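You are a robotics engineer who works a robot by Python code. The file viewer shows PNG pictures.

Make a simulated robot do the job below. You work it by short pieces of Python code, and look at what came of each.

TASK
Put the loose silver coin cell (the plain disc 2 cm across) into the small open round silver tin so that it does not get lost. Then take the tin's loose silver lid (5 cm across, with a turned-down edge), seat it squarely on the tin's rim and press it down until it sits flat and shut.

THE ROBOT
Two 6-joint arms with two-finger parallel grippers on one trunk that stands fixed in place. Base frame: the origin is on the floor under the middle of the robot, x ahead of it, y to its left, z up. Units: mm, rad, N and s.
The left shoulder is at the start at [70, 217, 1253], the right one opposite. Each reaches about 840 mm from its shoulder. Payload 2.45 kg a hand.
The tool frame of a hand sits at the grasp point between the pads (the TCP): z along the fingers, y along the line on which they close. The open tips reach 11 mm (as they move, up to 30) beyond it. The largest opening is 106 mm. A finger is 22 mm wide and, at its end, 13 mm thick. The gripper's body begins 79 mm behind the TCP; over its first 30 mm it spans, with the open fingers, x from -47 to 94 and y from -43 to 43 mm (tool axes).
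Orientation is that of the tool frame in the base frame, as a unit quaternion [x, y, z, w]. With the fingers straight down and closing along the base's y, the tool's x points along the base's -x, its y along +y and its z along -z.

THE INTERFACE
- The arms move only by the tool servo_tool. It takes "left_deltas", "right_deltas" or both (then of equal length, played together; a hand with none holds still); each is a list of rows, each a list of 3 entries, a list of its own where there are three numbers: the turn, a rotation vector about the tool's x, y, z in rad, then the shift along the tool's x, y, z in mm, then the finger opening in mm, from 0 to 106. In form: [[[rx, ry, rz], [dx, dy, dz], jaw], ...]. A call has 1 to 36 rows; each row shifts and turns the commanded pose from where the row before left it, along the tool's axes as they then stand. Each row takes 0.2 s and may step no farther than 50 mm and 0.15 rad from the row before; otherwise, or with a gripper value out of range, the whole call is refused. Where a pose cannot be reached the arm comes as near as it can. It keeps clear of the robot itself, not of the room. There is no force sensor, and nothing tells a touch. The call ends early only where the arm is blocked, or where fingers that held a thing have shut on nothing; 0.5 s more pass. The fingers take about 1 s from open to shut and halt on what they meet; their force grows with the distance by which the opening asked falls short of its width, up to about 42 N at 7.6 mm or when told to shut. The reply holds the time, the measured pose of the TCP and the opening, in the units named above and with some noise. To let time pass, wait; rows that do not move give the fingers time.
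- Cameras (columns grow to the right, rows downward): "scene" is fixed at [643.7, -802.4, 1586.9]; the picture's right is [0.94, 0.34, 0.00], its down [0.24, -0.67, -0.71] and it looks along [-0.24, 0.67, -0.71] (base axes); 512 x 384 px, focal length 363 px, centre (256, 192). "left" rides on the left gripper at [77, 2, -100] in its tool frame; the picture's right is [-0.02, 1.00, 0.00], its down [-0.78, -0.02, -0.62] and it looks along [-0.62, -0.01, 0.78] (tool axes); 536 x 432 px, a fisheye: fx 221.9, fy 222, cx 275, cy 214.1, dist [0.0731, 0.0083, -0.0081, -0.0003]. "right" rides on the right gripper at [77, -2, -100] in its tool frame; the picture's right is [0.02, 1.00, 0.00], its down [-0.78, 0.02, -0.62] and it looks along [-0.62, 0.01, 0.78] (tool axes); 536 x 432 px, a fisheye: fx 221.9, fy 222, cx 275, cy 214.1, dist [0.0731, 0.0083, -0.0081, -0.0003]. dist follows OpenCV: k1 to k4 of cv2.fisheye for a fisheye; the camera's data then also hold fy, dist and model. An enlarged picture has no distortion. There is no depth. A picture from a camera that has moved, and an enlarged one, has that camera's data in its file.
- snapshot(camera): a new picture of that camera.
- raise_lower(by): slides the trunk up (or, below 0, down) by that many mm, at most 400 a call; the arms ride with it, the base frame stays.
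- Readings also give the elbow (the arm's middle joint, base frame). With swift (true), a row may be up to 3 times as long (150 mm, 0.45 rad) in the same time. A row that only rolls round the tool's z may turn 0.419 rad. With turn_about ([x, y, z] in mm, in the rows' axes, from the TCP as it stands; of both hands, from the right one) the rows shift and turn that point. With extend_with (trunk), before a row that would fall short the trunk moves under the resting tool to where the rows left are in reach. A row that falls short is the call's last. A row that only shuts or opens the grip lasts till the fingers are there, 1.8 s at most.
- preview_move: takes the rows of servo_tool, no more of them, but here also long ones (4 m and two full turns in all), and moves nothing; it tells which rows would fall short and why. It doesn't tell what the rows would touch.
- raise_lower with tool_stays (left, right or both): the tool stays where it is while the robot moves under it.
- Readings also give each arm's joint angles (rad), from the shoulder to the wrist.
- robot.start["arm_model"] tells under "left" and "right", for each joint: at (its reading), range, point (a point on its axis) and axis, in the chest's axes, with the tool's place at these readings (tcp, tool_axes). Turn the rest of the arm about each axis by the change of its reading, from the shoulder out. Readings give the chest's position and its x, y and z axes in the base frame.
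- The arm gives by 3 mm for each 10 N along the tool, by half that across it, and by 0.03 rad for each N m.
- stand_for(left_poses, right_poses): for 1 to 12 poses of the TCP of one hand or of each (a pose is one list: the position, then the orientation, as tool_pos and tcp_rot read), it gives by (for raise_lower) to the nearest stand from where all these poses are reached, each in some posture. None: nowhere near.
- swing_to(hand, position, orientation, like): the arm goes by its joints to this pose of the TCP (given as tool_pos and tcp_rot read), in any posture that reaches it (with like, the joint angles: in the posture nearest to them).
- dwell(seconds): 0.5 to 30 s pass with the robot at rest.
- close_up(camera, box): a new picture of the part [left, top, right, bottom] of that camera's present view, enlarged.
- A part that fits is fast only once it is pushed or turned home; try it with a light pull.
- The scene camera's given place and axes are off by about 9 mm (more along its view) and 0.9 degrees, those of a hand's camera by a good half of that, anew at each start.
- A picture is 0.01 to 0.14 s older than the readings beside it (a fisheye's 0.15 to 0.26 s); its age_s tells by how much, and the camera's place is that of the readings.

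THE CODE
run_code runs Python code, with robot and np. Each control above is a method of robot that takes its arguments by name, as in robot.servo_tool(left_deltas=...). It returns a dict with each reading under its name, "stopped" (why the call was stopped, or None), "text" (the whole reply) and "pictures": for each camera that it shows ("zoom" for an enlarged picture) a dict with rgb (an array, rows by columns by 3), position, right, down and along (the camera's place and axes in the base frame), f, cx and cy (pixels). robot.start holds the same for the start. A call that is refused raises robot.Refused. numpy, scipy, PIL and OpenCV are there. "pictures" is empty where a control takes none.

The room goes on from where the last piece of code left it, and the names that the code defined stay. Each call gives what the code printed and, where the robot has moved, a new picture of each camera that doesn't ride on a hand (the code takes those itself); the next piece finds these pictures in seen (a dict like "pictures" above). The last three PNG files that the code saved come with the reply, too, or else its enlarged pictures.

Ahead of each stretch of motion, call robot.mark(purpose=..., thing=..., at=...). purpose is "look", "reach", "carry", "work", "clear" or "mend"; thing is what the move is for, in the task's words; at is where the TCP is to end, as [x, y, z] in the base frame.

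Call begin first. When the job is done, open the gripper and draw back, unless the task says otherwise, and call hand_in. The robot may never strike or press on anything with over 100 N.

Request:
begin()

```text
The code runs in /workdir/runs/start0.
time_s: 0.0
left_tool_pos: [401.4, 336.3, 1122.9]
left_tcp_rot: [0.0, 1.0, 0.0, -0.001]
left_opening: 106.1
left_joint angles: [-0.059, 2.3, 0.0, 2.094, 2.204, -1.176, 0.415]
left_elbow: [110.5, 440.4, 1449.2]
right_tool_pos: [351.4, -361.1, 1190.0]
right_tcp_rot: [0.001, 1.0, 0.0, 0.0]
right_opening: 106.0
right_joint angles: [0.386, 1.831, 0.0, 2.14, 1.995, -1.759, 0.559]
right_elbow: [67.6, -501.6, 1335.6]
trunk travel left (down, up): [-725.0, 215.0]
chest position: [2.8, -0.7, 1252.8]
chest axes: [[1.0, 0.0, -0.0019], [0.0, 1.0, 0.0002], [0.0019, -0.0002, 1.0]]
at 0 s; pictures: scene
```

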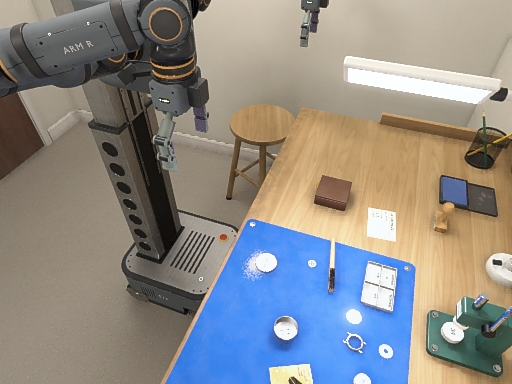

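```python
print(robot.start.keys())
print(robot.start['arm_model'])
p=robot.start['pictures']['scene']
print({k:v for k,v in p.items() if k!='rgb'})
from PIL import Image
def save(p,n):
    Image.fromarray(p['rgb']).save(n)
r=robot.close_up(camera='scene',box=[220,225,420,384]); print(r['text']); save(r['pictures']['zoom'],'z1.png')
print({k:v for k,v in r['pictures']['zoom'].items() if k!='rgb'})
for c in ['left','right']:
    r=robot.snapshot(camera=c); save(r['pictures'][c],c+'.png'); print({k:v for k,v in r['pictures'][c].items() if k!='rgb'})
```

```text
dict_keys(['stopped', 'text', 'time_s', 'left_tool_pos', 'left_tcp_rot', 'left_opening', 'left_joint angles', 'left_elbow', 'right_tool_pos', 'right_tcp_rot', 'right_opening', 'right_joint angles', 'right_elbow', 'trunk travel left (down, up)', 'chest position', 'chest axes', 'pictures', 'arm_model'])
{'left': {'at': [-0.05899, 2.30069, 0.0, 2.09474, 2.20505, -1.17565, 0.41504], 'range': [[-1.15192, 2.96706], [-0.40143, 2.56563], [0.0, 0.0], [0.03491, 2.51327], [-2.86234, 2.86234], [-2.00713, 0.95993], [-3.00197, 3.00197]], 'point': [[67.6, 147.9, 0.5], [67.6, 216.9, 0.5], [71.0, 283.5, 59.9], [108.5, 438.8, 196.9], [211.4, 419.4, 173.7], [396.8, 337.6, 89.8], [396.9, 337.6, 34.8]], 'axis': [[0.0, -1.0, 0.0002], [0.9984, 0.0, -0.057], [0.0, 0.0, 0.0], [-0.0425, 0.6667, -0.7441], [-0.8454, 0.3729, 0.3824], [-0.4037, -0.9149, -0.0002], [-0.0027, 0.0009, 1.0]], 'slides': [False, False, False, False, False, False, False], 'tcp': [397.3, 337.4, -127.2], 'tool_axes': [[-1.0, 0.0004, -0.0027], [0.0004, 1.0, -0.0009], [0.0027, -0.0009, -1.0]]}, 'right': {'at': [0.38642, 1.83137, 0.0, 2.13942, 1.99421, -1.75999, 0.55816], 'range': [[-1.15192, 2.96706], [-0.40143, 2.56563], [0.0, 0.0], [0.03491, 2.51327], [-2.86234, 2.86234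], [-2.00713, 0.95993], [-3.00197, 3.00197]], 'point': [[67.6, -147.4, 0.6], [67.6, -216.4, 0.6], [58.9, -302.7, 21.9], [66.0, -503.9, 82.9], [164.2, -474.3, 114.5], [346.6, -360.3, 156.2], [346.8, -360.3, 101.2]], 'axis': [[0.0, -1.0, 0.0002], [-0.9256, -0.0001, -0.3786], [0.0, 0.0, 0.0], [-0.3658, 0.2579, 0.8943], [0.8324, 0.5204, 0.1904], [0.5298, -0.8481, 0.0019], [0.003, -0.0003, -1.0]], 'slides': [False, False, False, False, False, False, False], 'tcp': [347.3, -360.3, -60.8], 'tool_axes': [[-1.0, -0.0001, -0.003], [-0.0001, 1.0, -0.0003], [0.003, -0.0003, -1.0]]}}
{'position': array([ 643.7, -802.4, 1586.9]), 'right': array([0.9422, 0.3352, 0.    ]), 'down': array([ 0.2372, -0.6667, -0.7066]), 'along': array([-0.2368,  0.6657, -0.7076]), 'f': 363.0, 'cx': 256.0, 'cy': 192.0, 'age_s': 0.024}
2.41 times; it has an f, cx and cy of its own
{'position': array([ 643.7, -802.4, 1586.9]), 'right': array([0.9422, 0.3352, 0.    ]), 'down': array([ 0.2372, -0.6667, -0.7066]), 'along': array([-0.2368,  0.6657, -0.7076]), 'f': 876.6, 'cx': 101.4, 'cy': -79.7, 'age_s': 0.024}
{'position': array([ 324.6,  340.1, 1223.5]), 'right': array([ 2.220e-02,  9.998e-01, -8.000e-04]), 'down': array([ 0.7835, -0.0168,  0.6212]), 'along': array([ 0.6211, -0.0145, -0.7837]), 'f': 221.9, 'cx': 275.0, 'cy': 214.1, 'fy': 222.0, 'dist': array([ 0.0731,  0.0083, -0.0081, -0.0003]), 'model': 'fisheye', 'age_s': 0.187}
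{'position': array([ 275.3, -362.3, 1291.2]), 'right': array([-2.120e-02,  9.998e-01,  8.000e-04]), 'down': array([0.7843, 0.0161, 0.6202]), 'along': array([ 0.62  ,  0.0137, -0.7845]), 'f': 221.9, 'cx': 275.0, 'cy': 214.1, 'fy': 222.0, 'dist': array([ 0.0731,  0.0083, -0.0081, -0.0003]), 'model': 'fisheye', 'age_s': 0.196}
at 0 s; pictures: z1.png, left.png, right.png
```

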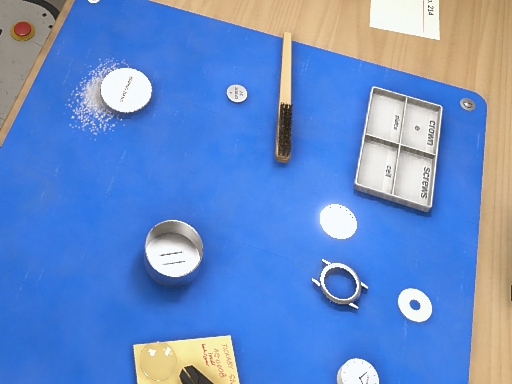

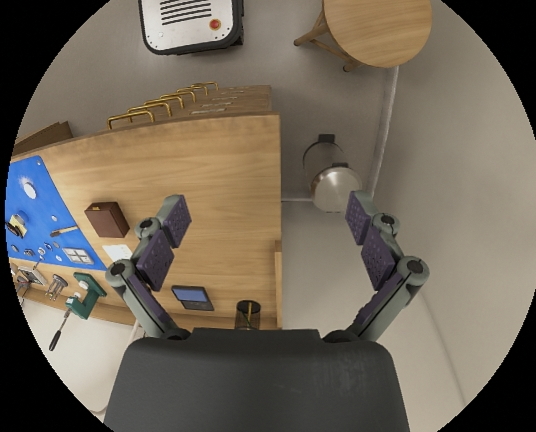

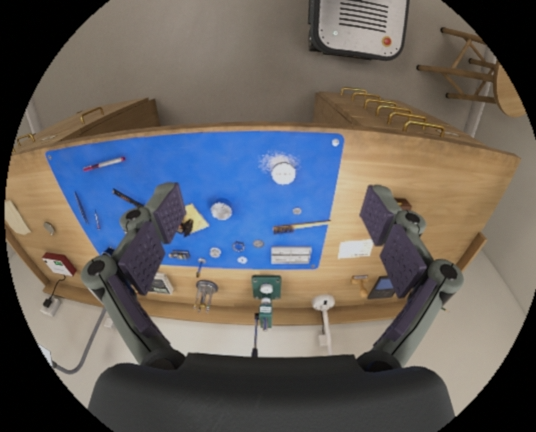

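```python
Z={}
def cu(cam,box,name):
    r=robot.close_up(camera=cam,box=box); p=r['pictures']['zoom']; Z[name]=p; save(p,name+'.png'); print(name,r['text'],p['rgb'].shape,{k:v for k,v in p.items() if k!='rgb'}); return p
cu('scene',[236,240,300,288],'s_lid');cu('scene',[280,240,344,288],'s_cell');cu('scene',[254,303,318,351],'s_tin')
None
```

```text
s_lid 8.00 times; it has an f, cx and cy of its own (384, 512, 3) {'position': array([ 643.7, -802.4, 1586.9]), 'right': array([0.9422, 0.3352, 0.    ]), 'down': array([ 0.2372, -0.6667, -0.7066]), 'along': array([-0.2368,  0.6657, -0.7076]), 'f': 2903.8, 'cx': 160.0, 'cy': -384.0, 'age_s': 0.024}
s_cell 8.00 times; it has an f, cx and cy of its own (384, 512, 3) {'position': array([ 643.7, -802.4, 1586.9]), 'right': array([0.9422, 0.3352, 0.    ]), 'down': array([ 0.2372, -0.6667, -0.7066]), 'along': array([-0.2368,  0.6657, -0.7076]), 'f': 2903.8, 'cx': -192.0, 'cy': -384.0, 'age_s': 0.024}
s_tin 8.00 times; it has an f, cx and cy of its own (384, 512, 3) {'position': array([ 643.7, -802.4, 1586.9]), 'right': array([0.9422, 0.3352, 0.    ]), 'down': array([ 0.2372, -0.6667, -0.7066]), 'along': array([-0.2368,  0.6657, -0.7076]), 'f': 2903.8, 'cx': 16.0, 'cy': -888.0, 'age_s': 0.024}
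at 0 s; pictures: s_lid.png, s_cell.png, s_tin.png
```

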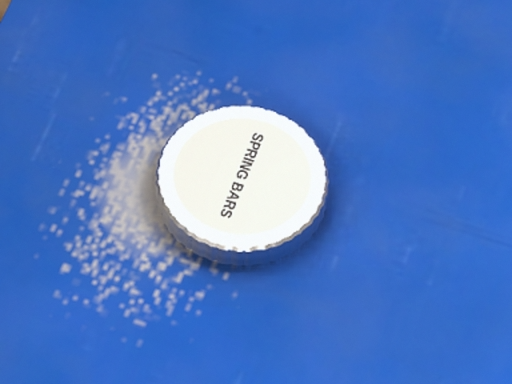

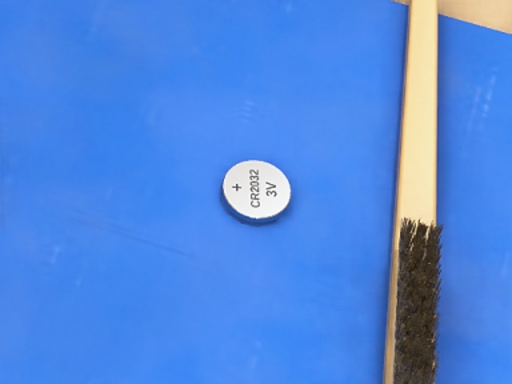

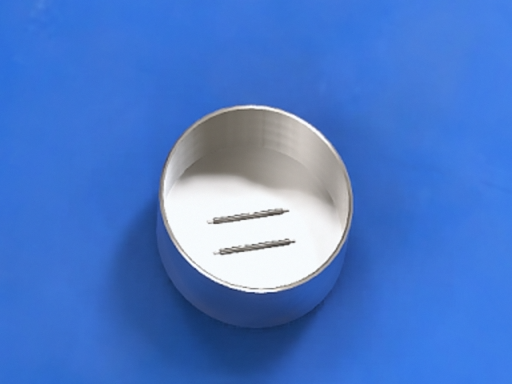

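```python
cu('right',[244,140,324,204],'r_lid');cu('right',[258,180,338,244],'r_cell');cu('right',[182,180,262,244],'r_tin')
None
```

```text
r_lid 6.44 times; it has an f, cx and cy of its own (536, 536, 3) {'position': array([ 275.3, -362.3, 1291.2]), 'right': array([-2.120e-02,  9.998e-01,  8.000e-04]), 'down': array([0.7843, 0.0161, 0.6202]), 'along': array([ 0.62  ,  0.0137, -0.7845]), 'f': 1428.3, 'cx': 206.3, 'cy': 549.0, 'age_s': 0.196}
r_cell 6.54 times; it has an f, cx and cy of its own (536, 536, 3) {'position': array([ 275.3, -362.3, 1291.2]), 'right': array([-2.120e-02,  9.998e-01,  8.000e-04]), 'down': array([0.7843, 0.0161, 0.6202]), 'along': array([ 0.62  ,  0.0137, -0.7845]), 'f': 1451.3, 'cx': 112.2, 'cy': 282.4, 'age_s': 0.196}
r_tin 6.30 times; it has an f, cx and cy of its own (536, 536, 3) {'position': array([ 275.3, -362.3, 1291.2]), 'right': array([-2.120e-02,  9.998e-01,  8.000e-04]), 'down': array([0.7843, 0.0161, 0.6202]), 'along': array([ 0.62  ,  0.0137, -0.7845]), 'f': 1398.0, 'cx': 617.6, 'cy': 281.8, 'age_s': 0.196}
at 0 s; pictures: r_lid.png, r_cell.png, r_tin.png
```

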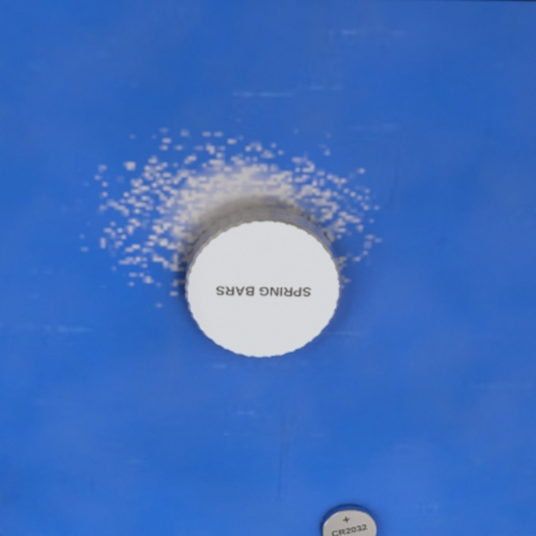

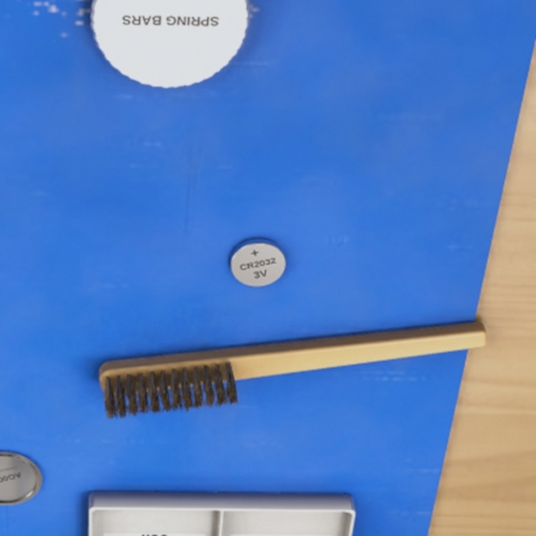

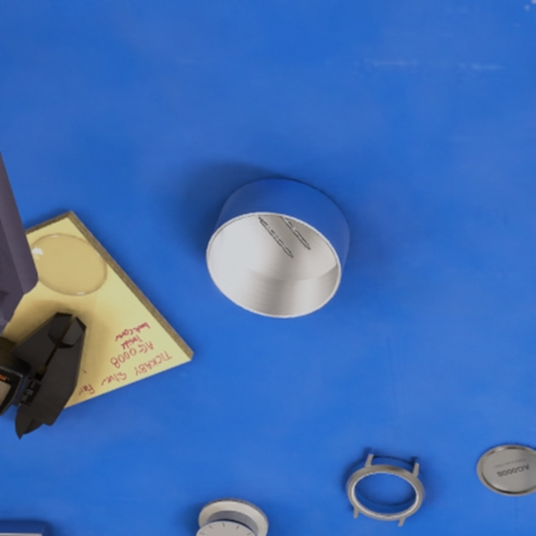

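```python
import cv2
from scipy.spatial.transform import Rotation as Rot
from scipy.optimize import least_squares
def ray(p,u,v):
    if p.get('model')=='fisheye':
        K=np.array([[p['f'],0,p['cx']],[0,p['fy'],p['cy']],[0,0,1.]])
        x,y=cv2.fisheye.undistortPoints(np.array([[[u,v]]],float),K,np.array(p['dist']))[0,0]
    else:
        x=(u-p['cx'])/p['f']; y=(v-p['cy'])/p['f']
    d=np.array(p['right'])*x+np.array(p['down'])*y+np.array(p['along'])
    return np.array(p['position'],float), d/np.linalg.norm(d)
def tri(*rs):
    A=np.zeros((3,3));b=np.zeros(3)
    for o,d in rs:
        M=np.eye(3)-np.outer(d,d);A+=M;b+=M@o
    x=np.linalg.solve(A,b)
    return x,[np.linalg.norm(np.cross(x-o,d)) for o,d in rs]
def onz(p,u,v,z):
    o,d=ray(p,u,v); return o+d*(z-o[2])/d[2]
np.set_printoptions(precision=3,suppress=True)
print('lid',tri(ray(Z['s_lid'],242,178),ray(Z['r_lid'],263,289)))
print('cell',tri(ray(Z['s_cell'],257,189),ray(Z['r_cell'],258.5,264.5)))
print('tin',tri(ray(Z['s_tin'],256.5,198),ray(Z['r_tin'],274,265)))
for n,w in [('s_lid',171),('s_cell',68),('s_tin',193)]:
    print(n,w/Z[n]['f'])
```

```text
lid (array([ 502.524, -337.216,  865.432]), [np.float64(1.5346391060971574), np.float64(1.5346391060971225)])
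cell (array([ 605.714, -300.195,  860.916]), [np.float64(0.024702185535338993), np.float64(0.02470218553528407)])
tin (array([ 592.662, -481.453,  883.552]), [np.float64(0.5526517506696067), np.float64(0.55265175066966)])
s_lid 0.05888835319236862
s_cell 0.02341759074316413
s_tin 0.06646463255045112
at 0 s; pictures: none, as the robot has not moved
```

```python
cu('right',[115,170,205,260],'f_l0');cu('right',[340,170,430,260],'f_r0');cu('scene',[130,90,240,180],'s_f0')
S0=robot.start['pictures']['scene']
print('lamp base',onz(S0,503,268,875))
for z in [1200,1250,1300]:
    print(z,onz(S0,345,68,z),onz(S0,498,85,z))
print('brush',onz(Z['r_cell'],100,365,865),onz(Z['r_cell'],485,322,865),onz(Z['r_cell'],258,347,862))
```

```text
f_l0 4.62 times; it has an f, cx and cy of its own (536, 536, 3) {'position': array([ 275.3, -362.3, 1291.2]), 'right': array([-0.021,  1.   ,  0.001]), 'down': array([0.784, 0.016, 0.62 ]), 'along': array([ 0.62 ,  0.014, -0.784]), 'f': 1025.6, 'cx': 868.0, 'cy': 262.8, 'age_s': 0.196}
f_r0 4.72 times; it has an f, cx and cy of its own (536, 536, 3) {'position': array([ 275.3, -362.3, 1291.2]), 'right': array([-0.021,  1.   ,  0.001]), 'down': array([0.784, 0.016, 0.62 ]), 'along': array([ 0.62 ,  0.014, -0.784]), 'f': 1046.3, 'cx': -313.5, 'cy': 262.8, 'age_s': 0.196}
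s_f0 4.27 times; it has an f, cx and cy of its own (384, 512, 3) {'position': array([ 643.7, -802.4, 1586.9]), 'right': array([0.942, 0.335, 0.   ]), 'down': array([ 0.237, -0.667, -0.707]), 'along': array([-0.237,  0.666, -0.708]), 'f': 1548.7, 'cx': 558.9, 'cy': 435.2, 'age_s': 0.024}
lamp base [1021.454 -174.825  875.   ]
1200 [ 571.653    7.227 1200.   ] [ 892.75    38.851 1200.   ]
1250 [ 580.964  -97.403 1250.   ] [ 860.565  -69.866 1250.   ]
1300 [ 590.274 -202.033 1300.   ] [ 828.38  -178.582 1300.   ]
brush [ 653.492 -358.766  865.   ] [ 628.511 -211.808  865.   ] [ 645.502 -297.162  862.   ]
at 0 s; pictures: f_l0.png, f_r0.png, s_f0.png
```

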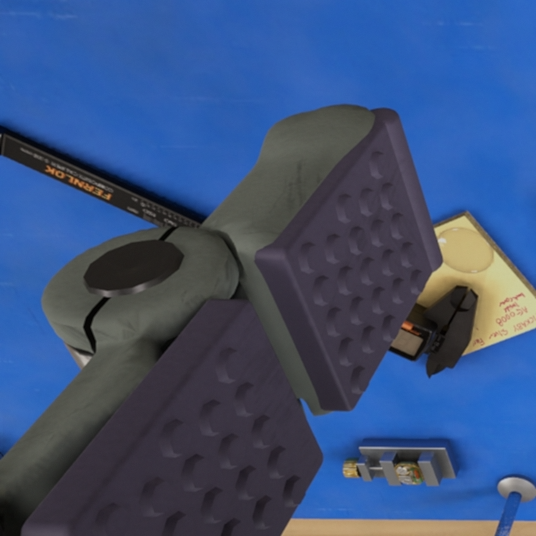

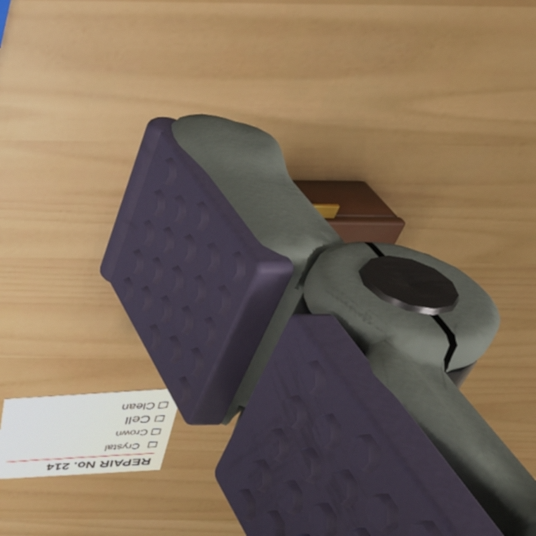

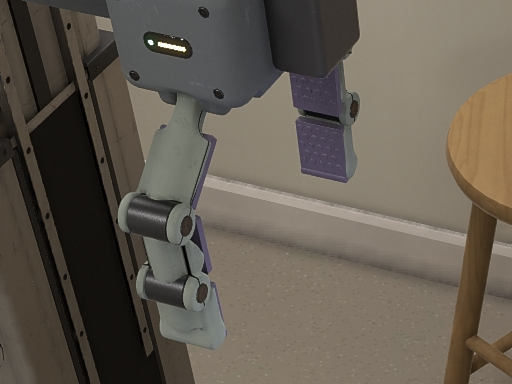

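```python
cu('left',[20,280,180,432],'l_lamp');cu('scene',[320,20,512,164],'s_lamp');cu('scene',[0,0,256,192],'s_arm')
None
```

```text
l_lamp 1.32 times; it has an f, cx and cy of its own (536, 536, 3) {'position': array([ 324.6,  340.1, 1223.5]), 'right': array([ 0.022,  1.   , -0.001]), 'down': array([ 0.783, -0.017,  0.621]), 'along': array([ 0.621, -0.015, -0.784]), 'f': 293.7, 'cx': 629.7, 'cy': -94.0, 'age_s': 0.187}
s_lamp 2.67 times; it has an f, cx and cy of its own (384, 512, 3) {'position': array([ 643.7, -802.4, 1586.9]), 'right': array([0.942, 0.335, 0.   ]), 'down': array([ 0.237, -0.667, -0.707]), 'along': array([-0.237,  0.666, -0.708]), 'f': 967.9, 'cx': -170.7, 'cy': 458.7, 'age_s': 0.024}
s_arm 2.00 times; it has an f, cx and cy of its own (384, 512, 3) {'position': array([ 643.7, -802.4, 1586.9]), 'right': array([0.942, 0.335, 0.   ]), 'down': array([ 0.237, -0.667, -0.707]), 'along': array([-0.237,  0.666, -0.708]), 'f': 725.9, 'cx': 512.0, 'cy': 384.0, 'age_s': 0.024}
at 0 s; pictures: l_lamp.png, s_lamp.png, s_arm.png
```

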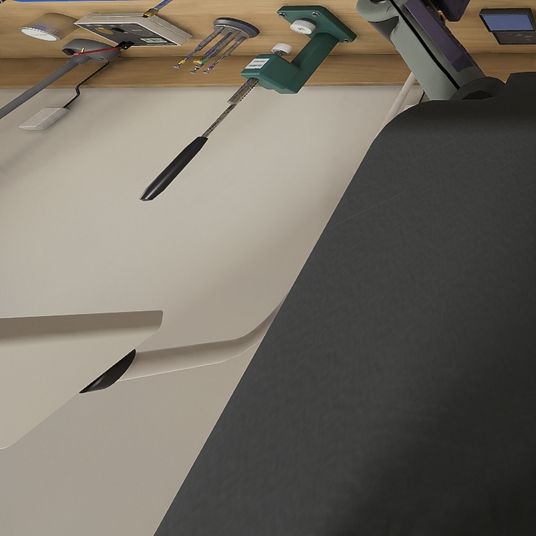

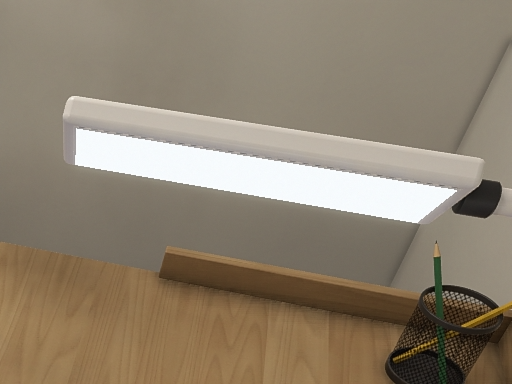

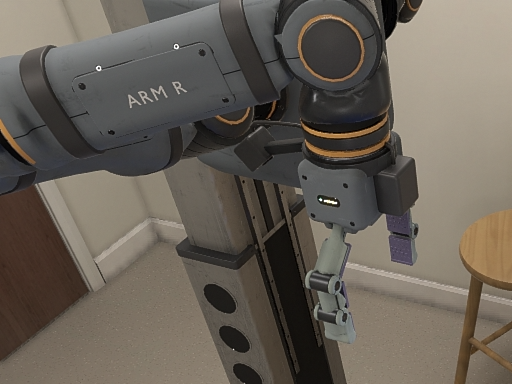

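```python
print('lamp joint',tri(ray(Z['l_lamp'],108,372),ray(Z['s_lamp'],478,198)))
print('lamp corner',tri(ray(Z['l_lamp'],162,312),ray(Z['s_lamp'],428,224)))
state={'r':robot.start}
def pose(r=None):
    r=r or state['r']
    return np.array(r['right_tool_pos'],float),Rot.from_quat(r['right_tcp_rot'])
RD=Rot.from_quat([0,1,0,0])
def rows_from(p0,R0,pts):
    rows=[];p=p0.copy();R=R0
    for (q,Rq,j) in pts:
        rv=(R.inv()*Rq).as_rotvec(); d=R.inv().apply(np.array(q,float)-p)
        rows.append([[float(a) for a in rv],[float(a) for a in d],float(j)])
        p=np.array(q,float);R=Rq
    return rows
def smooth(n):
    t=np.arange(1,n+1)/n
    return 0.5-0.5*np.cos(np.pi*t)
p0,R0=pose()
tgt=np.array([606,-300,965.])
pts=[(p0+(tgt-p0)*s,RD,106+(36-106)*s) for s in smooth(12)]
rows=rows_from(p0,R0,pts)
print(robot.preview_move(right_deltas=rows)['text'])
print(robot.stand_for(right_poses=[[606,-300,885,0,1,0,0],[502,-337,885,0,1,0,0],[593,-481,905,0,1,0,0]])['text'])
```

```text
lamp joint (array([ 838.682, -171.473, 1281.27 ]), [np.float64(0.5546978232829628), np.float64(0.5546978232835467)])
lamp corner (array([ 825.754, -148.746, 1247.179]), [np.float64(0.8907931552855642), np.float64(0.8907931552853269)])
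right hand would fall short: row 6, 7, 8, 9, 10, 11 (row 6: joint 2 at its end (1 is at the shoulder); short by 30.0 mm and 0.0 rad; another posture of the arm reaches the last pose; with extend_with the robot looks for a place from which the rows are in reach)
by: None
at 0 s; pictures: scene
```

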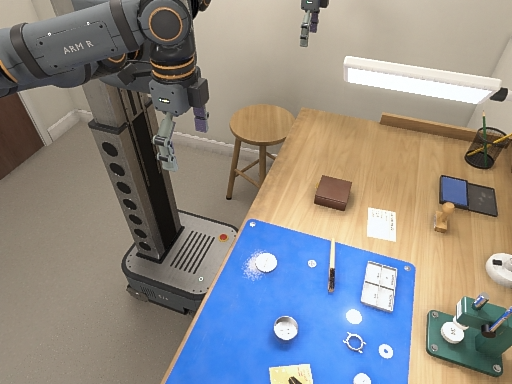

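```python
AM=robot.start['arm_model']
CH0=np.array(robot.start['chest position']);CA=np.array(robot.start['chest axes']).T
def fk(q,side='right',dz=0,full=False):
    m=AM[side];R=np.eye(3);t=np.zeros(3);pts=[]
    for i in range(7):
        a=np.array(m['axis'][i]);pt=np.array(m['point'][i])
        pts.append(CA@(R@pt+t)+CH0+[0,0,dz])
        if np.linalg.norm(a)<.5: continue
        Ri=Rot.from_rotvec(a/np.linalg.norm(a)*(q[i]-m['at'][i])).as_matrix()
        t=t+R@(pt-Ri@pt);R=R@Ri
    p=CA@(R@np.array(m['tcp'])+t)+CH0+[0,0,dz];Rt=CA@R@np.array(m['tool_axes']).T
    return (p,Rt,pts) if full else (p,Rt)
IDX=[0,1,3,4,5,6]
def ik(p,R,q0,side='right',dz=0,lim=True):
    rg=np.array(AM[side]['range'])[IDX]
    def f(x):
        q=np.zeros(7);q[IDX]=x;pp,RR=fk(q,side,dz)
        return np.r_[pp-p,300*Rot.from_matrix(RR@R.as_matrix().T).as_rotvec()]
    x0=np.array(q0)[IDX]
    if lim:
        s=least_squares(f,np.clip(x0,rg[:,0]+1e-4,rg[:,1]-1e-4),bounds=(rg[:,0],rg[:,1]))
    else: s=least_squares(f,x0)
    q=np.zeros(7);q[IDX]=s.x
    return q,np.linalg.norm(s.fun)
q0=np.array(robot.start['right_joint angles'])
print(fk(q0))
q=q0
for (p,R,j) in pts:
    q,e=ik(p,R,q,lim=False);print(p,q,round(e,1),fk(q,full=True)[2][3])
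for P in [[606,-300,885,0,1,0,0],[502,-337,885,0,1,0,0],[593,-481,905,0,1,0,0]]:
    print(robot.stand_for(right_poses=[P])['text'])
```

```text
(array([ 349.975, -360.555, 1191.029]), array([[-1.   , -0.   ,  0.001],
       [-0.   ,  1.   ,  0.001],
       [-0.001,  0.001, -1.   ]]))
[ 355.738 -360.059 1186.167] [ 0.329  1.906  0.     2.131  2.024 -1.679  0.529] 0.0 [  66.836 -498.071 1355.575]
[ 368.455 -357.007 1174.928] [ 0.219  2.038  0.     2.112  2.082 -1.53   0.479] 0.0 [  70.194 -482.762 1390.545]
[ 388.685 -352.152 1157.05 ] [ 0.069  2.201  0.     2.077  2.167 -1.344  0.414] 0.0 [  87.828 -457.534 1430.203]
[ 415.05  -345.825 1133.75 ] [-0.102  2.369  0.     2.019  2.282 -1.158  0.337] 0.0 [ 121.609 -424.754 1462.249]
[ 445.752 -338.457 1106.617] [-0.28   2.525  0.     1.936  2.422 -1.002  0.248] 0.0 [ 166.046 -389.037 1478.443]
[ 478.7  -330.55 1077.5 ] [-0.454  2.658  0.     1.828  2.576 -0.893  0.152] 0.0 [ 212.573 -355.408 1477.035]
[ 511.648 -322.643 1048.383] [-0.616  2.762  0.     1.701  2.722 -0.835  0.065] 0.0 [ 254.364 -327.222 1461.703]
[ 542.35  -315.275 1021.25 ] [-0.762  2.839  0.     1.562  2.842 -0.817 -0.004] 0.0 [ 288.049 -305.605 1438.232]
[ 568.715 -308.948  997.95 ] [-0.888  2.893  0.     1.424  2.929 -0.825 -0.049] 0.0 [ 312.861 -290.195 1412.287]
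[ 588.945 -304.093  980.072] [-0.987  2.928  0.     1.304  2.985 -0.846 -0.075] 0.0 [ 329.359 -280.079 1388.886]
[ 601.662 -301.041  968.833] [-1.051  2.948  0.     1.221  3.016 -0.865 -0.087] 0.0 [ 338.59  -274.39  1372.479]
[ 606. -300.  965.] [-1.074  2.954  0.     1.19   3.025 -0.873 -0.091] 0.0 [ 341.531 -272.557 1366.546]
by: 0.0
by: 0.0
by: -100.0
at 0 s; pictures: scene
```

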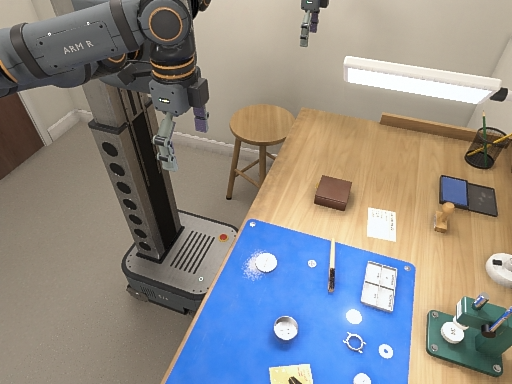

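```python
keys={'cell':[606,-300,886],'cellH':[606,-300,960],'lid':[502,-337,885],'lidH':[502,-337,950],'tin':[593,-481,903],'tinH':[593,-481,960]}
rg=np.array(AM['right']['range'])
def margin(q): 
    m=np.minimum(q-rg[:,0],rg[:,1]-q)[IDX]; return m.min(),IDX[int(m.argmin())]
for dz in [0,-100,-200,-250,-300,-350,-400,-450,-500]:
    print('dz',dz)
    for k,p in keys.items():
        q=q0.copy();pa=fk(q0)[0]
        for s in np.linspace(0,1,8)[1:]:
            q,e=ik(pa+(np.array(p)-pa)*s,RD,q,dz=dz*s,lim=False)
        print('  ',k,q,round(e,1),'margin %.2f j%d'%margin(q),'elbow',fk(q,dz=dz,full=True)[2][3].round())
```

```text
dz 0
   cell [-1.275  2.966  0.     1.079  3.07  -0.785 -0.117] 0.0 margin -0.40 j1 elbow [ 359. -269. 1310.]
   cellH [-1.085  2.954  0.     1.186  3.027 -0.866 -0.092] 0.0 margin -0.39 j1 elbow [ 343. -272. 1363.]
   lid [-1.027  2.751  0.     1.609  2.724 -0.509  0.03 ] 0.0 margin -0.18 j1 elbow [ 321. -330. 1370.]
   lidH [-0.837  2.713  0.     1.69   2.648 -0.628  0.084] 0.0 margin -0.15 j1 elbow [ 291. -341. 1413.]
   tin [-1.396  2.649  0.     0.728  3.044 -0.999 -0.433] 0.0 margin -0.24 j0 elbow [ 334. -358. 1270.]
   tinH [-1.224  2.626  0.     0.838  2.946 -1.046 -0.391] 0.0 margin -0.08 j4 elbow [ 324. -364. 1313.]
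dz -100
   cell [-1.027  2.952  0.     1.206  3.017 -0.904 -0.086] 0.0 margin -0.39 j1 elbow [ 336. -273. 1279.]
   cellH [-0.882  2.95   0.     1.218  3.001 -1.036 -0.076] 0.0 margin -0.38 j1 elbow [ 315. -274. 1316.]
   lid [-0.742  2.7    0.     1.715  2.631 -0.701  0.095] 0.0 margin -0.13 j1 elbow [ 274. -344. 1332.]
   lidH [-0.583  2.693  0.     1.727  2.638 -0.848  0.09 ] 0.0 margin -0.13 j1 elbow [ 243. -346. 1361.]
   tin [-1.118  2.616  0.     0.877  2.893 -1.105 -0.367] 0.0 margin -0.05 j1 elbow [ 315. -366. 1239.]
   tinH [-1.006  2.615  0.     0.882  2.849 -1.205 -0.349] 0.0 margin -0.05 j1 elbow [ 304. -367. 1266.]
dz -200
   cell [-0.84   2.952  0.     1.206  2.999 -1.09  -0.076] 0.0 margin -0.39 j1 elbow [ 308. -273. 1226.]
   cellH [-0.749  2.961  0.     1.126  3.003 -1.261 -0.081] 0.0 margin -0.40 j1 elbow [ 291. -270. 1247.]
   lid [-0.51   2.699  0.     1.716  2.657 -0.931  0.077] 0.0 margin -0.13 j1 elbow [ 228. -344. 1273.]
   lidH [-0.4    2.727  0.     1.661  2.71  -1.089  0.041] 0.0 margin -0.16 j1 elbow [ 204. -337. 1293.]
   tin [-0.944  2.623  0.     0.85   2.835 -1.295 -0.347] 0.0 margin -0.06 j1 elbow [ 297. -365. 1181.]
   tinH [-0.899  2.644  0.     0.752  2.837 -1.435 -0.36 ] 0.0 margin -0.08 j1 elbow [ 294. -359. 1193.]
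dz -250
   cell [-0.774  2.958  0.     1.16   3.001 -1.202 -0.078] 0.0 margin -0.39 j1 elbow [ 296. -271. 1192.]
   cellH [-0.716  2.971  0.     1.027  3.011 -1.393 -0.089] 0.0 margin -0.41 j1 elbow [ 285. -267. 1205.]
   lid [-0.422  2.719  0.     1.678  2.696 -1.052  0.05 ] 0.0 margin -0.15 j1 elbow [ 209. -339. 1239.]
   lidH [-0.339  2.759  0.     1.589  2.757 -1.215  0.007] 0.0 margin -0.19 j1 elbow [ 190. -328. 1254.]
   tin [-0.902  2.641  0.     0.768  2.836 -1.416 -0.357] 0.0 margin -0.08 j1 elbow [ 294. -360. 1142.]
   tinH [-0.911  2.671  0.     0.584  2.86  -1.59  -0.388] 0.0 margin -0.11 j1 elbow [ 298. -352. 1142.]
dz -300
   cell [-0.728  2.966  0.     1.08   3.007 -1.328 -0.085] 0.0 margin -0.40 j1 elbow [ 288. -269. 1152.]
   cellH [-0.713  2.983  0.     0.878  3.022 -1.545 -0.101] 0.0 margin -0.42 j1 elbow [ 285. -264. 1156.]
   lid [-0.355  2.749  0.     1.613  2.743 -1.176  0.018] 0.0 margin -0.18 j1 elbow [ 194. -331. 1201.]
   lidH [-0.302  2.795  0.     1.489  2.803 -1.346 -0.029] 0.0 margin -0.23 j1 elbow [ 182. -318. 1212.]
   tin [-0.905  2.667  0.     0.615  2.856 -1.565 -0.382] 0.0 margin -0.10 j1 elbow [ 297. -353. 1093.]
   tinH [-1.056  2.705  0.     0.191  2.923 -1.841 -0.447] 3.4 margin -0.14 j1 elbow [ 320. -343. 1060.]
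dz -350
   cell [-0.71   2.977  0.     0.957  3.017 -1.469 -0.095] 0.0 margin -0.41 j1 elbow [ 284. -266. 1107.]
   cellH [-0.763  2.997  0.     0.638  3.036 -1.734 -0.118] 0.0 margin -0.43 j1 elbow [ 295. -260. 1096.]
   lid [-0.311  2.784  0.     1.522  2.789 -1.306 -0.018] 0.0 margin -0.22 j1 elbow [ 184. -321. 1160.]
   lidH [-0.289  2.833  0.     1.358  2.845 -1.485 -0.065] 0.0 margin -0.27 j1 elbow [ 180. -308. 1167.]
   tin [-1.068  2.703  0.     0.191  2.928 -1.834 -0.447] 1.3 margin -0.14 j1 elbow [ 321. -343. 1007.]
   tinH [-0.974  2.72   0.     0.191  2.893 -1.888 -0.443] 19.7 margin -0.15 j1 elbow [ 312. -339. 1031.]
dz -400
   cell [-0.729  2.99   0.     0.771  3.029 -1.636 -0.109] 0.0 margin -0.42 j1 elbow [ 289. -262. 1053.]
   cellH [-0.925  3.009  0.     0.191  3.053 -2.008 -0.144] 7.3 margin -0.44 j1 elbow [ 324. -256. 1007.]
   lid [-0.29   2.822  0.     1.401  2.833 -1.442 -0.054] 0.0 margin -0.26 j1 elbow [ 180. -311. 1115.]
   lidH [-0.304  2.869  0.     1.189  2.881 -1.635 -0.101] 0.0 margin -0.30 j1 elbow [ 185. -297. 1118.]
   tin [-0.985  2.717  0.     0.191  2.897 -1.882 -0.444] 17.2 margin -0.15 j1 elbow [ 313. -339.  978.]
   tinH [-0.897  2.736  0.     0.191  2.866 -1.928 -0.44 ] 39.0 margin -0.17 j1 elbow [ 303. -334. 1001.]
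dz -450
   cell [-0.851  3.004  0.     0.398  3.047 -1.886 -0.133] 0.0 margin -0.44 j1 elbow [ 312. -258.  975.]
   cellH [-0.852  3.015  0.     0.191  3.045 -2.04  -0.143] 30.5 margin -0.45 j1 elbow [ 312. -254.  975.]
   lid [-0.297  2.858  0.     1.244  2.871 -1.589 -0.09 ] 0.0 margin -0.29 j1 elbow [ 182. -300. 1068.]
   lidH [-0.357  2.902  0.     0.962  2.911 -1.807 -0.14 ] 0.0 margin -0.34 j1 elbow [ 199. -288. 1064.]
   tin [-0.907  2.734  0.     0.191  2.869 -1.923 -0.441] 36.1 margin -0.17 j1 elbow [ 304. -335.  948.]
   tinH [-0.825  2.754  0.     0.191  2.842 -1.959 -0.437] 60.9 margin -0.19 j1 elbow [ 293. -329.  969.]
dz -500
   cell [-0.886  3.012  0.     0.191  3.049 -2.025 -0.144] 19.0 margin -0.45 j1 elbow [ 318. -255.  917.]
   cellH [-0.783  3.022  0.     0.191  3.038 -2.065 -0.142] 56.3 margin -0.46 j1 elbow [ 300. -253.  942.]
   lid [-0.336  2.893  0.     1.038  2.903 -1.752 -0.128] 0.0 margin -0.33 j1 elbow [ 194. -290. 1016.]
   lidH [-0.489  2.933  0.     0.599  2.936 -2.037 -0.192] 0.0 margin -0.37 j1 elbow [ 233. -279.  996.]
   tin [-0.834  2.752  0.     0.191  2.845 -1.955 -0.438] 57.7 margin -0.19 j1 elbow [ 294. -330.  916.]
   tinH [-0.757  2.773  0.     0.191  2.821 -1.983 -0.435] 85.4 margin -0.21 j1 elbow [ 283. -324.  935.]
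at 0 s; pictures: none, as the robot has not moved
```

```python
rng=np.random.default_rng(0)
def allik(p,R,dz,side='right',n=14):
    sols=[]
    rg_=np.array(AM[side]['range'])
    for i in range(n):
        qs=rng.uniform(rg_[:,0],rg_[:,1])
        q,e=ik(np.array(p,float),R,qs,side,dz)
        if e<1 and not any(np.abs(q-s).max()<.05 for s in sols): sols.append(q)
    return sols
import time;t=time.time()
for dz in [200,100,0,-100]:
    print('dz',dz)
    for k in ['cell','lid','tin']:
        for q in allik(keys[k],RD,dz,n=10):
            print('  ',k,q,'margin %.2f j%d'%margin(q),'elbow',fk(q,dz=dz,full=True)[2][3].round())
print(time.time()-t)
```

```text
dz 200
   lid [ 0.339  0.247  0.     1.026  0.237 -1.381 -0.129] margin 0.63 j5 elbow [ 194. -290. 1191.]
dz 100
   cell [ 0.73   0.151  0.     0.769  0.113 -1.504 -0.109] margin 0.50 j5 elbow [ 289. -262. 1154.]
   lid [ 0.29   0.318  0.     1.394  0.307 -1.693 -0.055] margin 0.31 j5 elbow [ 180. -310. 1091.]
dz 0
   cell [ 0.728  0.175  0.     1.079  0.134 -1.813 -0.085] margin 0.19 j5 elbow [ 288. -269. 1054.]
   lid [ 0.352  0.391  0.     1.61   0.397 -1.959  0.016] margin 0.05 j5 elbow [ 193. -331. 1005.]
   tin [ 0.897  0.493  0.     0.728  0.302 -1.681 -0.363] margin 0.33 j5 elbow [ 294. -358. 1113.]
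dz -100
   tin [ 0.991  0.525  0.     0.878  0.297 -1.918 -0.348] margin 0.09 j5 elbow [ 302. -366. 1037.]
2.7561533451080322
at 0 s; pictures: none, as the robot has not moved
```

```python
qd=np.array([0.728,0.175,0,1.079,0.134,-1.813,-0.085])
keys['cellHH']=[606,-300,1000];keys['tinHH']=[593,-481,1000];keys['lidHH']=[502,-337,980]
for dz in [20,40,60,80,100]:
    print('dz',dz)
    for k,p in keys.items():
        q,e=ik(np.array(p,float),RD,qd,dz=dz,lim=False)
        print('  ',k,q,round(e,1),'margin %.2f j%d'%margin(q),'elbow',fk(q,dz=dz,full=True)[2][3].round())
```

```text
dz 20
   cell [ 0.717  0.171  0.     1.036  0.131 -1.759 -0.088] 0.0 margin 0.25 j5 elbow [ 285. -268. 1072.]
   cellH [ 0.778  0.184  0.     1.165  0.141 -1.948 -0.078] 0.0 margin 0.06 j5 elbow [ 297. -272. 1086.]
   lid [ 0.332  0.377  0.     1.576  0.378 -1.908  0.002] 0.0 margin 0.10 j5 elbow [ 189. -327. 1021.]
   lidH [ 0.411  0.418  0.     1.67   0.439 -2.072  0.046] 0.0 margin -0.06 j5 elbow [ 206. -338. 1036.]
   tin [ 0.898  0.482  0.     0.667  0.294 -1.621 -0.373] 0.0 margin 0.39 j5 elbow [ 295. -355. 1132.]
   tinH [ 0.915  0.509  0.     0.808  0.309 -1.778 -0.351] 0.0 margin 0.23 j5 elbow [ 294. -362. 1138.]
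   cellHH [ 0.831  0.189  0.     1.202  0.142 -2.038 -0.076] 0.0 margin -0.03 j5 elbow [ 306. -273. 1098.]
   tinHH [ 0.958  0.521  0.     0.861  0.305 -1.87  -0.347] 0.0 margin 0.14 j5 elbow [ 298. -365. 1149.]
   lidHH [ 0.459  0.433  0.     1.698  0.464 -2.145  0.063] 0.0 margin -0.14 j5 elbow [ 217. -342. 1044.]
dz 40
   cell [ 0.711  0.166  0.     0.985  0.127 -1.701 -0.093] 0.0 margin 0.31 j5 elbow [ 284. -266. 1090.]
   cellH [ 0.756  0.181  0.     1.138  0.139 -1.9   -0.08 ] 0.0 margin 0.11 j5 elbow [ 293. -271. 1101.]
   lid [ 0.316  0.363  0.     1.537  0.359 -1.856 -0.012] 0.0 margin 0.15 j5 elbow [ 185. -323. 1038.]
   lidH [ 0.383  0.407  0.     1.646  0.42  -2.022  0.033] 0.0 margin -0.01 j5 elbow [ 200. -335. 1051.]
   tin [ 0.911  0.47   0.     0.587  0.282 -1.553 -0.387] 0.0 margin 0.45 j5 elbow [ 298. -352. 1154.]
   tinH [ 0.902  0.501  0.     0.769  0.306 -1.727 -0.357] 0.0 margin 0.28 j5 elbow [ 294. -360. 1155.]
   cellHH [ 0.803  0.187  0.     1.186  0.142 -1.994 -0.077] 0.0 margin 0.01 j5 elbow [ 301. -272. 1111.]
   tinHH [ 0.934  0.516  0.     0.839  0.308 -1.826 -0.348] 0.0 margin 0.18 j5 elbow [ 296. -364. 1163.]
   lidHH [ 0.426  0.424  0.     1.68   0.448 -2.096  0.052] 0.0 margin -0.09 j5 elbow [ 209. -339. 1058.]
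dz 60
   cell [ 0.71   0.162  0.     0.925  0.123 -1.641 -0.097] 0.0 margin 0.37 j5 elbow [ 284. -265. 1110.]
   cellH [ 0.738  0.178  0.     1.105  0.137 -1.849 -0.083] 0.0 margin 0.16 j5 elbow [ 289. -270. 1117.]
   lid [ 0.303  0.348  0.     1.495  0.341 -1.803 -0.027] 0.0 margin 0.20 j5 elbow [ 182. -319. 1055.]
   lidH [ 0.358  0.394  0.     1.617  0.402 -1.972  0.019] 0.0 margin 0.04 j5 elbow [ 194. -331. 1066.]
   tin [ 0.944  0.457  0.     0.473  0.263 -1.471 -0.406] 0.0 margin 0.44 j3 elbow [ 304. -348. 1181.]
   tinH [ 0.896  0.491  0.     0.72   0.301 -1.672 -0.365] 0.0 margin 0.34 j5 elbow [ 294. -358. 1173.]
   cellHH [ 0.778  0.184  0.     1.165  0.141 -1.948 -0.078] 0.0 margin 0.06 j5 elbow [ 297. -272. 1126.]
   tinHH [ 0.915  0.509  0.     0.808  0.309 -1.778 -0.351] 0.0 margin 0.23 j5 elbow [ 294. -362. 1178.]
   lidHH [ 0.396  0.413  0.     1.658  0.43  -2.047  0.039] 0.0 margin -0.04 j5 elbow [ 203. -337. 1073.]
dz 80
   cell [ 0.716  0.157  0.     0.854  0.118 -1.576 -0.103] 0.0 margin 0.43 j5 elbow [ 286. -264. 1131.]
   cellH [ 0.724  0.174  0.     1.067  0.133 -1.797 -0.086] 0.0 margin 0.21 j5 elbow [ 287. -269. 1133.]
   lid [ 0.295  0.333  0.     1.447  0.324 -1.748 -0.041] 0.0 margin 0.26 j5 elbow [ 180. -314. 1073.]
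   lidH [ 0.337  0.381  0.     1.585  0.383 -1.921  0.005] 0.0 margin 0.09 j5 elbow [ 190. -328. 1082.]
   tin [ 1.074  0.44   0.     0.191  0.212 -1.31  -0.447] 0.3 margin 0.16 j3 elbow [ 321. -344. 1231.]
   tinH [ 0.899  0.48   0.     0.656  0.292 -1.611 -0.375] 0.0 margin 0.40 j5 elbow [ 295. -355. 1192.]
   cellHH [ 0.756  0.181  0.     1.138  0.139 -1.9   -0.08 ] 0.0 margin 0.11 j5 elbow [ 293. -271. 1141.]
   tinHH [ 0.902  0.501  0.     0.769  0.306 -1.727 -0.357] 0.0 margin 0.28 j5 elbow [ 294. -360. 1195.]
   lidHH [ 0.37   0.401  0.     1.632  0.411 -1.997  0.026] 0.0 margin 0.01 j5 elbow [ 197. -333. 1088.]
dz 100
   cell [ 0.73   0.151  0.     0.769  0.113 -1.504 -0.109] 0.0 margin 0.50 j5 elbow [ 289. -262. 1154.]
   cellH [ 0.715  0.17   0.     1.021  0.13  -1.742 -0.09 ] 0.0 margin 0.27 j5 elbow [ 285. -267. 1151.]
   lid [ 0.29   0.318  0.     1.394  0.307 -1.693 -0.055] 0.0 margin 0.31 j5 elbow [ 180. -310. 1091.]
   lidH [ 0.32   0.366  0.     1.547  0.364 -1.869 -0.009] 0.0 margin 0.14 j5 elbow [ 186. -324. 1099.]
   tin [ 1.04   0.434  0.     0.191  0.224 -1.268 -0.446] 6.2 margin 0.16 j3 elbow [ 318. -342. 1242.]
   tinH [ 0.914  0.468  0.     0.573  0.279 -1.542 -0.389] 0.0 margin 0.46 j5 elbow [ 299. -352. 1215.]
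   cellHH [ 0.738  0.178  0.     1.105  0.137 -1.849 -0.083] 0.0 margin 0.16 j5 elbow [ 289. -270. 1157.]
   tinHH [ 0.896  0.491  0.     0.72   0.301 -1.672 -0.365] 0.0 margin 0.34 j5 elbow [ 294. -358. 1213.]
   lidHH [ 0.347  0.388  0.     1.601  0.392 -1.946  0.012] 0.0 margin 0.06 j5 elbow [ 192. -330. 1104.]
at 0 s; pictures: none, as the robot has not moved
```

```python
def dbox(p,lo,hi): return np.linalg.norm(np.maximum(0,np.maximum(np.array(lo)-p,p-np.array(hi))))
for T in [[600,-305,975],[570,-330,975]]:
    q1,e=ik(np.array(T,float),RD,qd,dz=45);print(T,q1,e,margin(q1))
    for s in np.linspace(0,1,11):
        p,R,P=fk(q0+(q1-q0)*s,dz=45,full=True)
        print('%.1f'%s,'tcp',p.round(),'z',R[:,2].round(2),'wrist',P[5].round(),'elbow',P[3].round(),'lampdist',round(min(dbox(x,[580,-205,1240],[1040,-140,1320]) for x in [p,P[5],(p+P[5])/2])))
print('press',tri(ray(Z['l_lamp'],143,198),ray(robot.snapshot(camera='right')['pictures']['right'],254,357)))
```

```text
[600, -305, 975] [ 0.745  0.198  0.     1.187  0.156 -1.937 -0.079] 5.839514034398111e-13 (np.float64(0.06988406057134955), 5)
0.0 tcp [ 350. -361. 1236.] z [ 0.  0. -1.] wrist [ 350. -361. 1453.] elbow [  69. -505. 1380.] lampdist 278
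0.1 tcp [ 392. -388. 1234.] z [ 0.13  0.02 -0.99] wrist [ 364. -393. 1449.] elbow [  86. -513. 1337.] lampdist 262
0.2 tcp [ 431. -415. 1225.] z [ 0.23  0.03 -0.97] wrist [ 381. -423. 1436.] elbow [ 106. -514. 1294.] lampdist 258
0.3 tcp [ 465. -438. 1208.] z [ 0.29  0.04 -0.96] wrist [ 402. -447. 1416.] elbow [ 129. -507. 1253.] lampdist 262
0.4 tcp [ 496. -455. 1183.] z [ 0.32  0.04 -0.94] wrist [ 426. -463. 1388.] elbow [ 154. -492. 1215.] lampdist 270
0.5 tcp [ 524. -461. 1150.] z [ 0.33  0.04 -0.94] wrist [ 453. -470. 1355.] elbow [ 180. -470. 1182.] lampdist 276
0.6 tcp [ 548. -455. 1112.] z [ 0.3   0.04 -0.95] wrist [ 483. -464. 1319.] elbow [ 206. -441. 1153.] lampdist 264
0.7 tcp [ 568. -436. 1072.] z [ 0.25  0.04 -0.97] wrist [ 514. -445. 1282.] elbow [ 231. -406. 1131.] lampdist 247
0.8 tcp [ 584. -404. 1034.] z [ 0.18  0.04 -0.98] wrist [ 546. -412. 1247.] elbow [ 254. -366. 1115.] lampdist 210
0.9 tcp [ 595. -359. 1001.] z [ 0.09  0.03 -1.  ] wrist [ 575. -365. 1217.] elbow [ 274. -322. 1106.] lampdist 162
1.0 tcp [ 600. -305.  975.] z [-0. -0. -1.] wrist [ 600. -305. 1192.] elbow [ 290. -276. 1104.] lampdist 111
[570, -330, 975] [ 0.642  0.286  0.     1.339  0.25  -1.989 -0.071] 7.536771007991674e-14 (np.float64(0.01808620735204247), 5)
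0.0 tcp [ 350. -361. 1236.] z [ 0.  0. -1.] wrist [ 350. -361. 1453.] elbow [  69. -505. 1380.] lampdist 278
0.1 tcp [ 387. -385. 1230.] z [ 0.11  0.01 -0.99] wrist [ 364. -388. 1446.] elbow [  85. -513. 1339.] lampdist 264
0.2 tcp [ 421. -409. 1219.] z [ 0.19  0.02 -0.98] wrist [ 380. -413. 1432.] elbow [ 103. -514. 1298.] lampdist 259
0.3 tcp [ 452. -429. 1202.] z [ 0.25  0.02 -0.97] wrist [ 398. -434. 1412.] elbow [ 124. -509. 1258.] lampdist 260
0.4 tcp [ 480. -443. 1177.] z [ 0.28  0.02 -0.96] wrist [ 419. -448. 1386.] elbow [ 145. -496. 1220.] lampdist 266
0.5 tcp [ 504. -450. 1147.] z [ 0.28  0.02 -0.96] wrist [ 443. -455. 1355.] elbow [ 168. -476. 1186.] lampdist 269
0.6 tcp [ 525. -447. 1112.] z [ 0.26  0.02 -0.96] wrist [ 468. -452. 1321.] elbow [ 190. -451. 1156.] lampdist 259
0.7 tcp [ 543. -434. 1075.] z [ 0.22  0.02 -0.98] wrist [ 495. -438. 1286.] elbow [ 212. -420. 1130.] lampdist 246
0.8 tcp [ 556. -409. 1038.] z [ 0.16  0.02 -0.99] wrist [ 522. -413. 1252.] elbow [ 232. -384. 1110.] lampdist 216
0.9 tcp [ 565. -374. 1004.] z [ 0.08  0.01 -1.  ] wrist [ 547. -377. 1220.] elbow [ 250. -344. 1096.] lampdist 176
1.0 tcp [ 570. -330.  975.] z [-0. -0. -1.] wrist [ 570. -330. 1192.] elbow [ 265. -301. 1087.] lampdist 134
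press (array([ 916.743, -402.892, 1131.577]), [np.float64(20.65862633166955), np.float64(20.658626331669836)])
at 0 s; pictures: none, as the robot has not moved
```

```python
T=[604,-300,975]
robot.mark(purpose='reach',thing='coin cell',at=T)
r=robot.raise_lower(by=45);state['r']=r;print(r['text'])
q1,e=ik(np.array(T,float),RD,qd,dz=45)
r=robot.swing_to(hand='right',position=T,orientation=[0,1,0,0],like=[float(a) for a in q1]);state['r']=r;print(r['text'])
def snap(cam,name):
    r=robot.snapshot(camera=cam);p=r['pictures'][cam];Z[name]=p;save(p,name+'.png');return p
snap('right','h1');None
```

```text
time_s: 1.3
left_tool_pos: [402.5, 337.7, 1168.7]
left_tcp_rot: [0.0, 1.0, 0.0, -0.001]
left_opening: 106.1
left_joint angles: [-0.059, 2.3, 0.0, 2.093, 2.206, -1.178, 0.414]
left_elbow: [110.5, 436.5, 1493.0]
right_tool_pos: [352.3, -361.3, 1234.3]
right_tcp_rot: [0.001, 1.0, 0.0, -0.001]
right_opening: 106.0
right_joint angles: [0.386, 1.833, 0.0, 2.14, 1.995, -1.761, 0.559]
right_elbow: [69.2, -502.9, 1382.1]
trunk travel left (down, up): [-770.0, 170.0]
chest position: [2.6, -0.5, 1298.4]
chest axes: [[1.0, 0.0, -0.0023], [0.0, 1.0, 0.0002], [0.0023, -0.0002, 1.0]]
time_s: 5.3
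left_tool_pos: [402.1, 338.0, 1168.6]
left_tcp_rot: [0.0, 1.0, -0.001, -0.001]
left_opening: 106.1
left_joint angles: [-0.054, 2.295, 0.0, 2.098, 2.201, -1.182, 0.419]
left_elbow: [111.4, 440.6, 1492.7]
right_tool_pos: [604.0, -300.2, 976.0]
right_tcp_rot: [-0.001, 1.0, -0.001, 0.0]
right_opening: 106.0
right_joint angles: [0.749, 0.188, 0.0, 1.192, 0.145, -1.941, -0.077]
right_elbow: [290.4, -272.9, 1103.5]
trunk travel left (down, up): [-770.0, 170.0]
chest position: [3.2, 1.0, 1297.3]
chest axes: [[1.0, 0.0, -0.003], [0.0, 1.0, -0.0004], [0.003, 0.0004, 1.0]]
at 5 s; pictures: scene, h1.png
```

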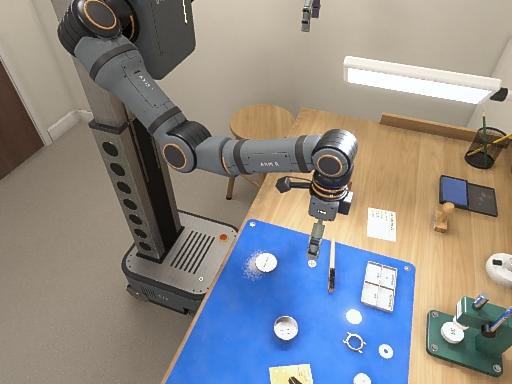

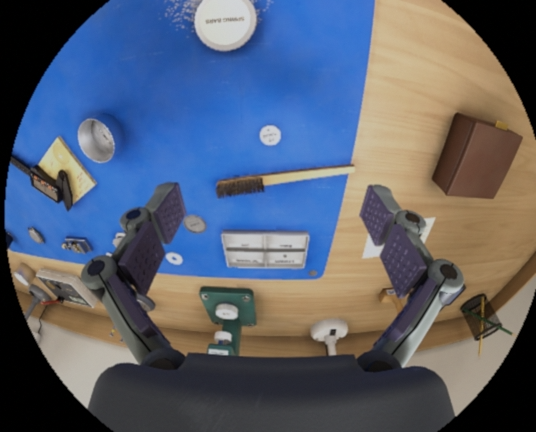

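```python
def cu(cam,box,name):
    r=robot.close_up(camera=cam,box=box); p=r['pictures']['zoom']; Z[name]=p; save(p,name+'.png'); return p
cu('right',[235,100,305,170],'h1_cell');cu('right',[180,0,270,90],'h1_lid');cu('right',[60,100,140,180],'h1_tin')
for n in ['h1','h1_cell','h1_lid','h1_tin']: print(n,{k:v for k,v in Z[n].items() if k!='rgb'})
r=robot.snapshot(camera='right');print(r.keys(),r['text'])
```

```text
h1 {'position': array([ 526.8, -300.7, 1075.8]), 'right': array([-0.022,  1.   , -0.006]), 'down': array([0.783, 0.021, 0.622]), 'along': array([ 0.622,  0.009, -0.783]), 'f': 221.9, 'cx': 275.0, 'cy': 214.1, 'fy': 222.0, 'dist': array([ 0.073,  0.008, -0.008, -0.   ]), 'model': 'fisheye', 'age_s': 0.203}
h1_cell {'position': array([ 526.8, -300.7, 1075.8]), 'right': array([-0.022,  1.   , -0.006]), 'down': array([0.783, 0.021, 0.622]), 'along': array([ 0.622,  0.009, -0.783]), 'f': 1504.2, 'cx': 304.9, 'cy': 838.1, 'age_s': 0.203}
h1_lid {'position': array([ 526.8, -300.7, 1075.8]), 'right': array([-0.022,  1.   , -0.006]), 'down': array([0.783, 0.021, 0.622]), 'along': array([ 0.622,  0.009, -0.783]), 'f': 696.5, 'cx': 489.4, 'cy': 959.8, 'age_s': 0.203}
h1_tin {'position': array([ 526.8, -300.7, 1075.8]), 'right': array([-0.022,  1.   , -0.006]), 'down': array([0.783, 0.021, 0.622]), 'along': array([ 0.622,  0.009, -0.783]), 'f': 705.9, 'cx': 1014.9, 'cy': 597.4, 'age_s': 0.203}
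dict_keys(['stopped', 'text', 'taken', 'pictures']) taken
at 5 s; pictures: h1_cell.png, h1_lid.png, h1_tin.png
```

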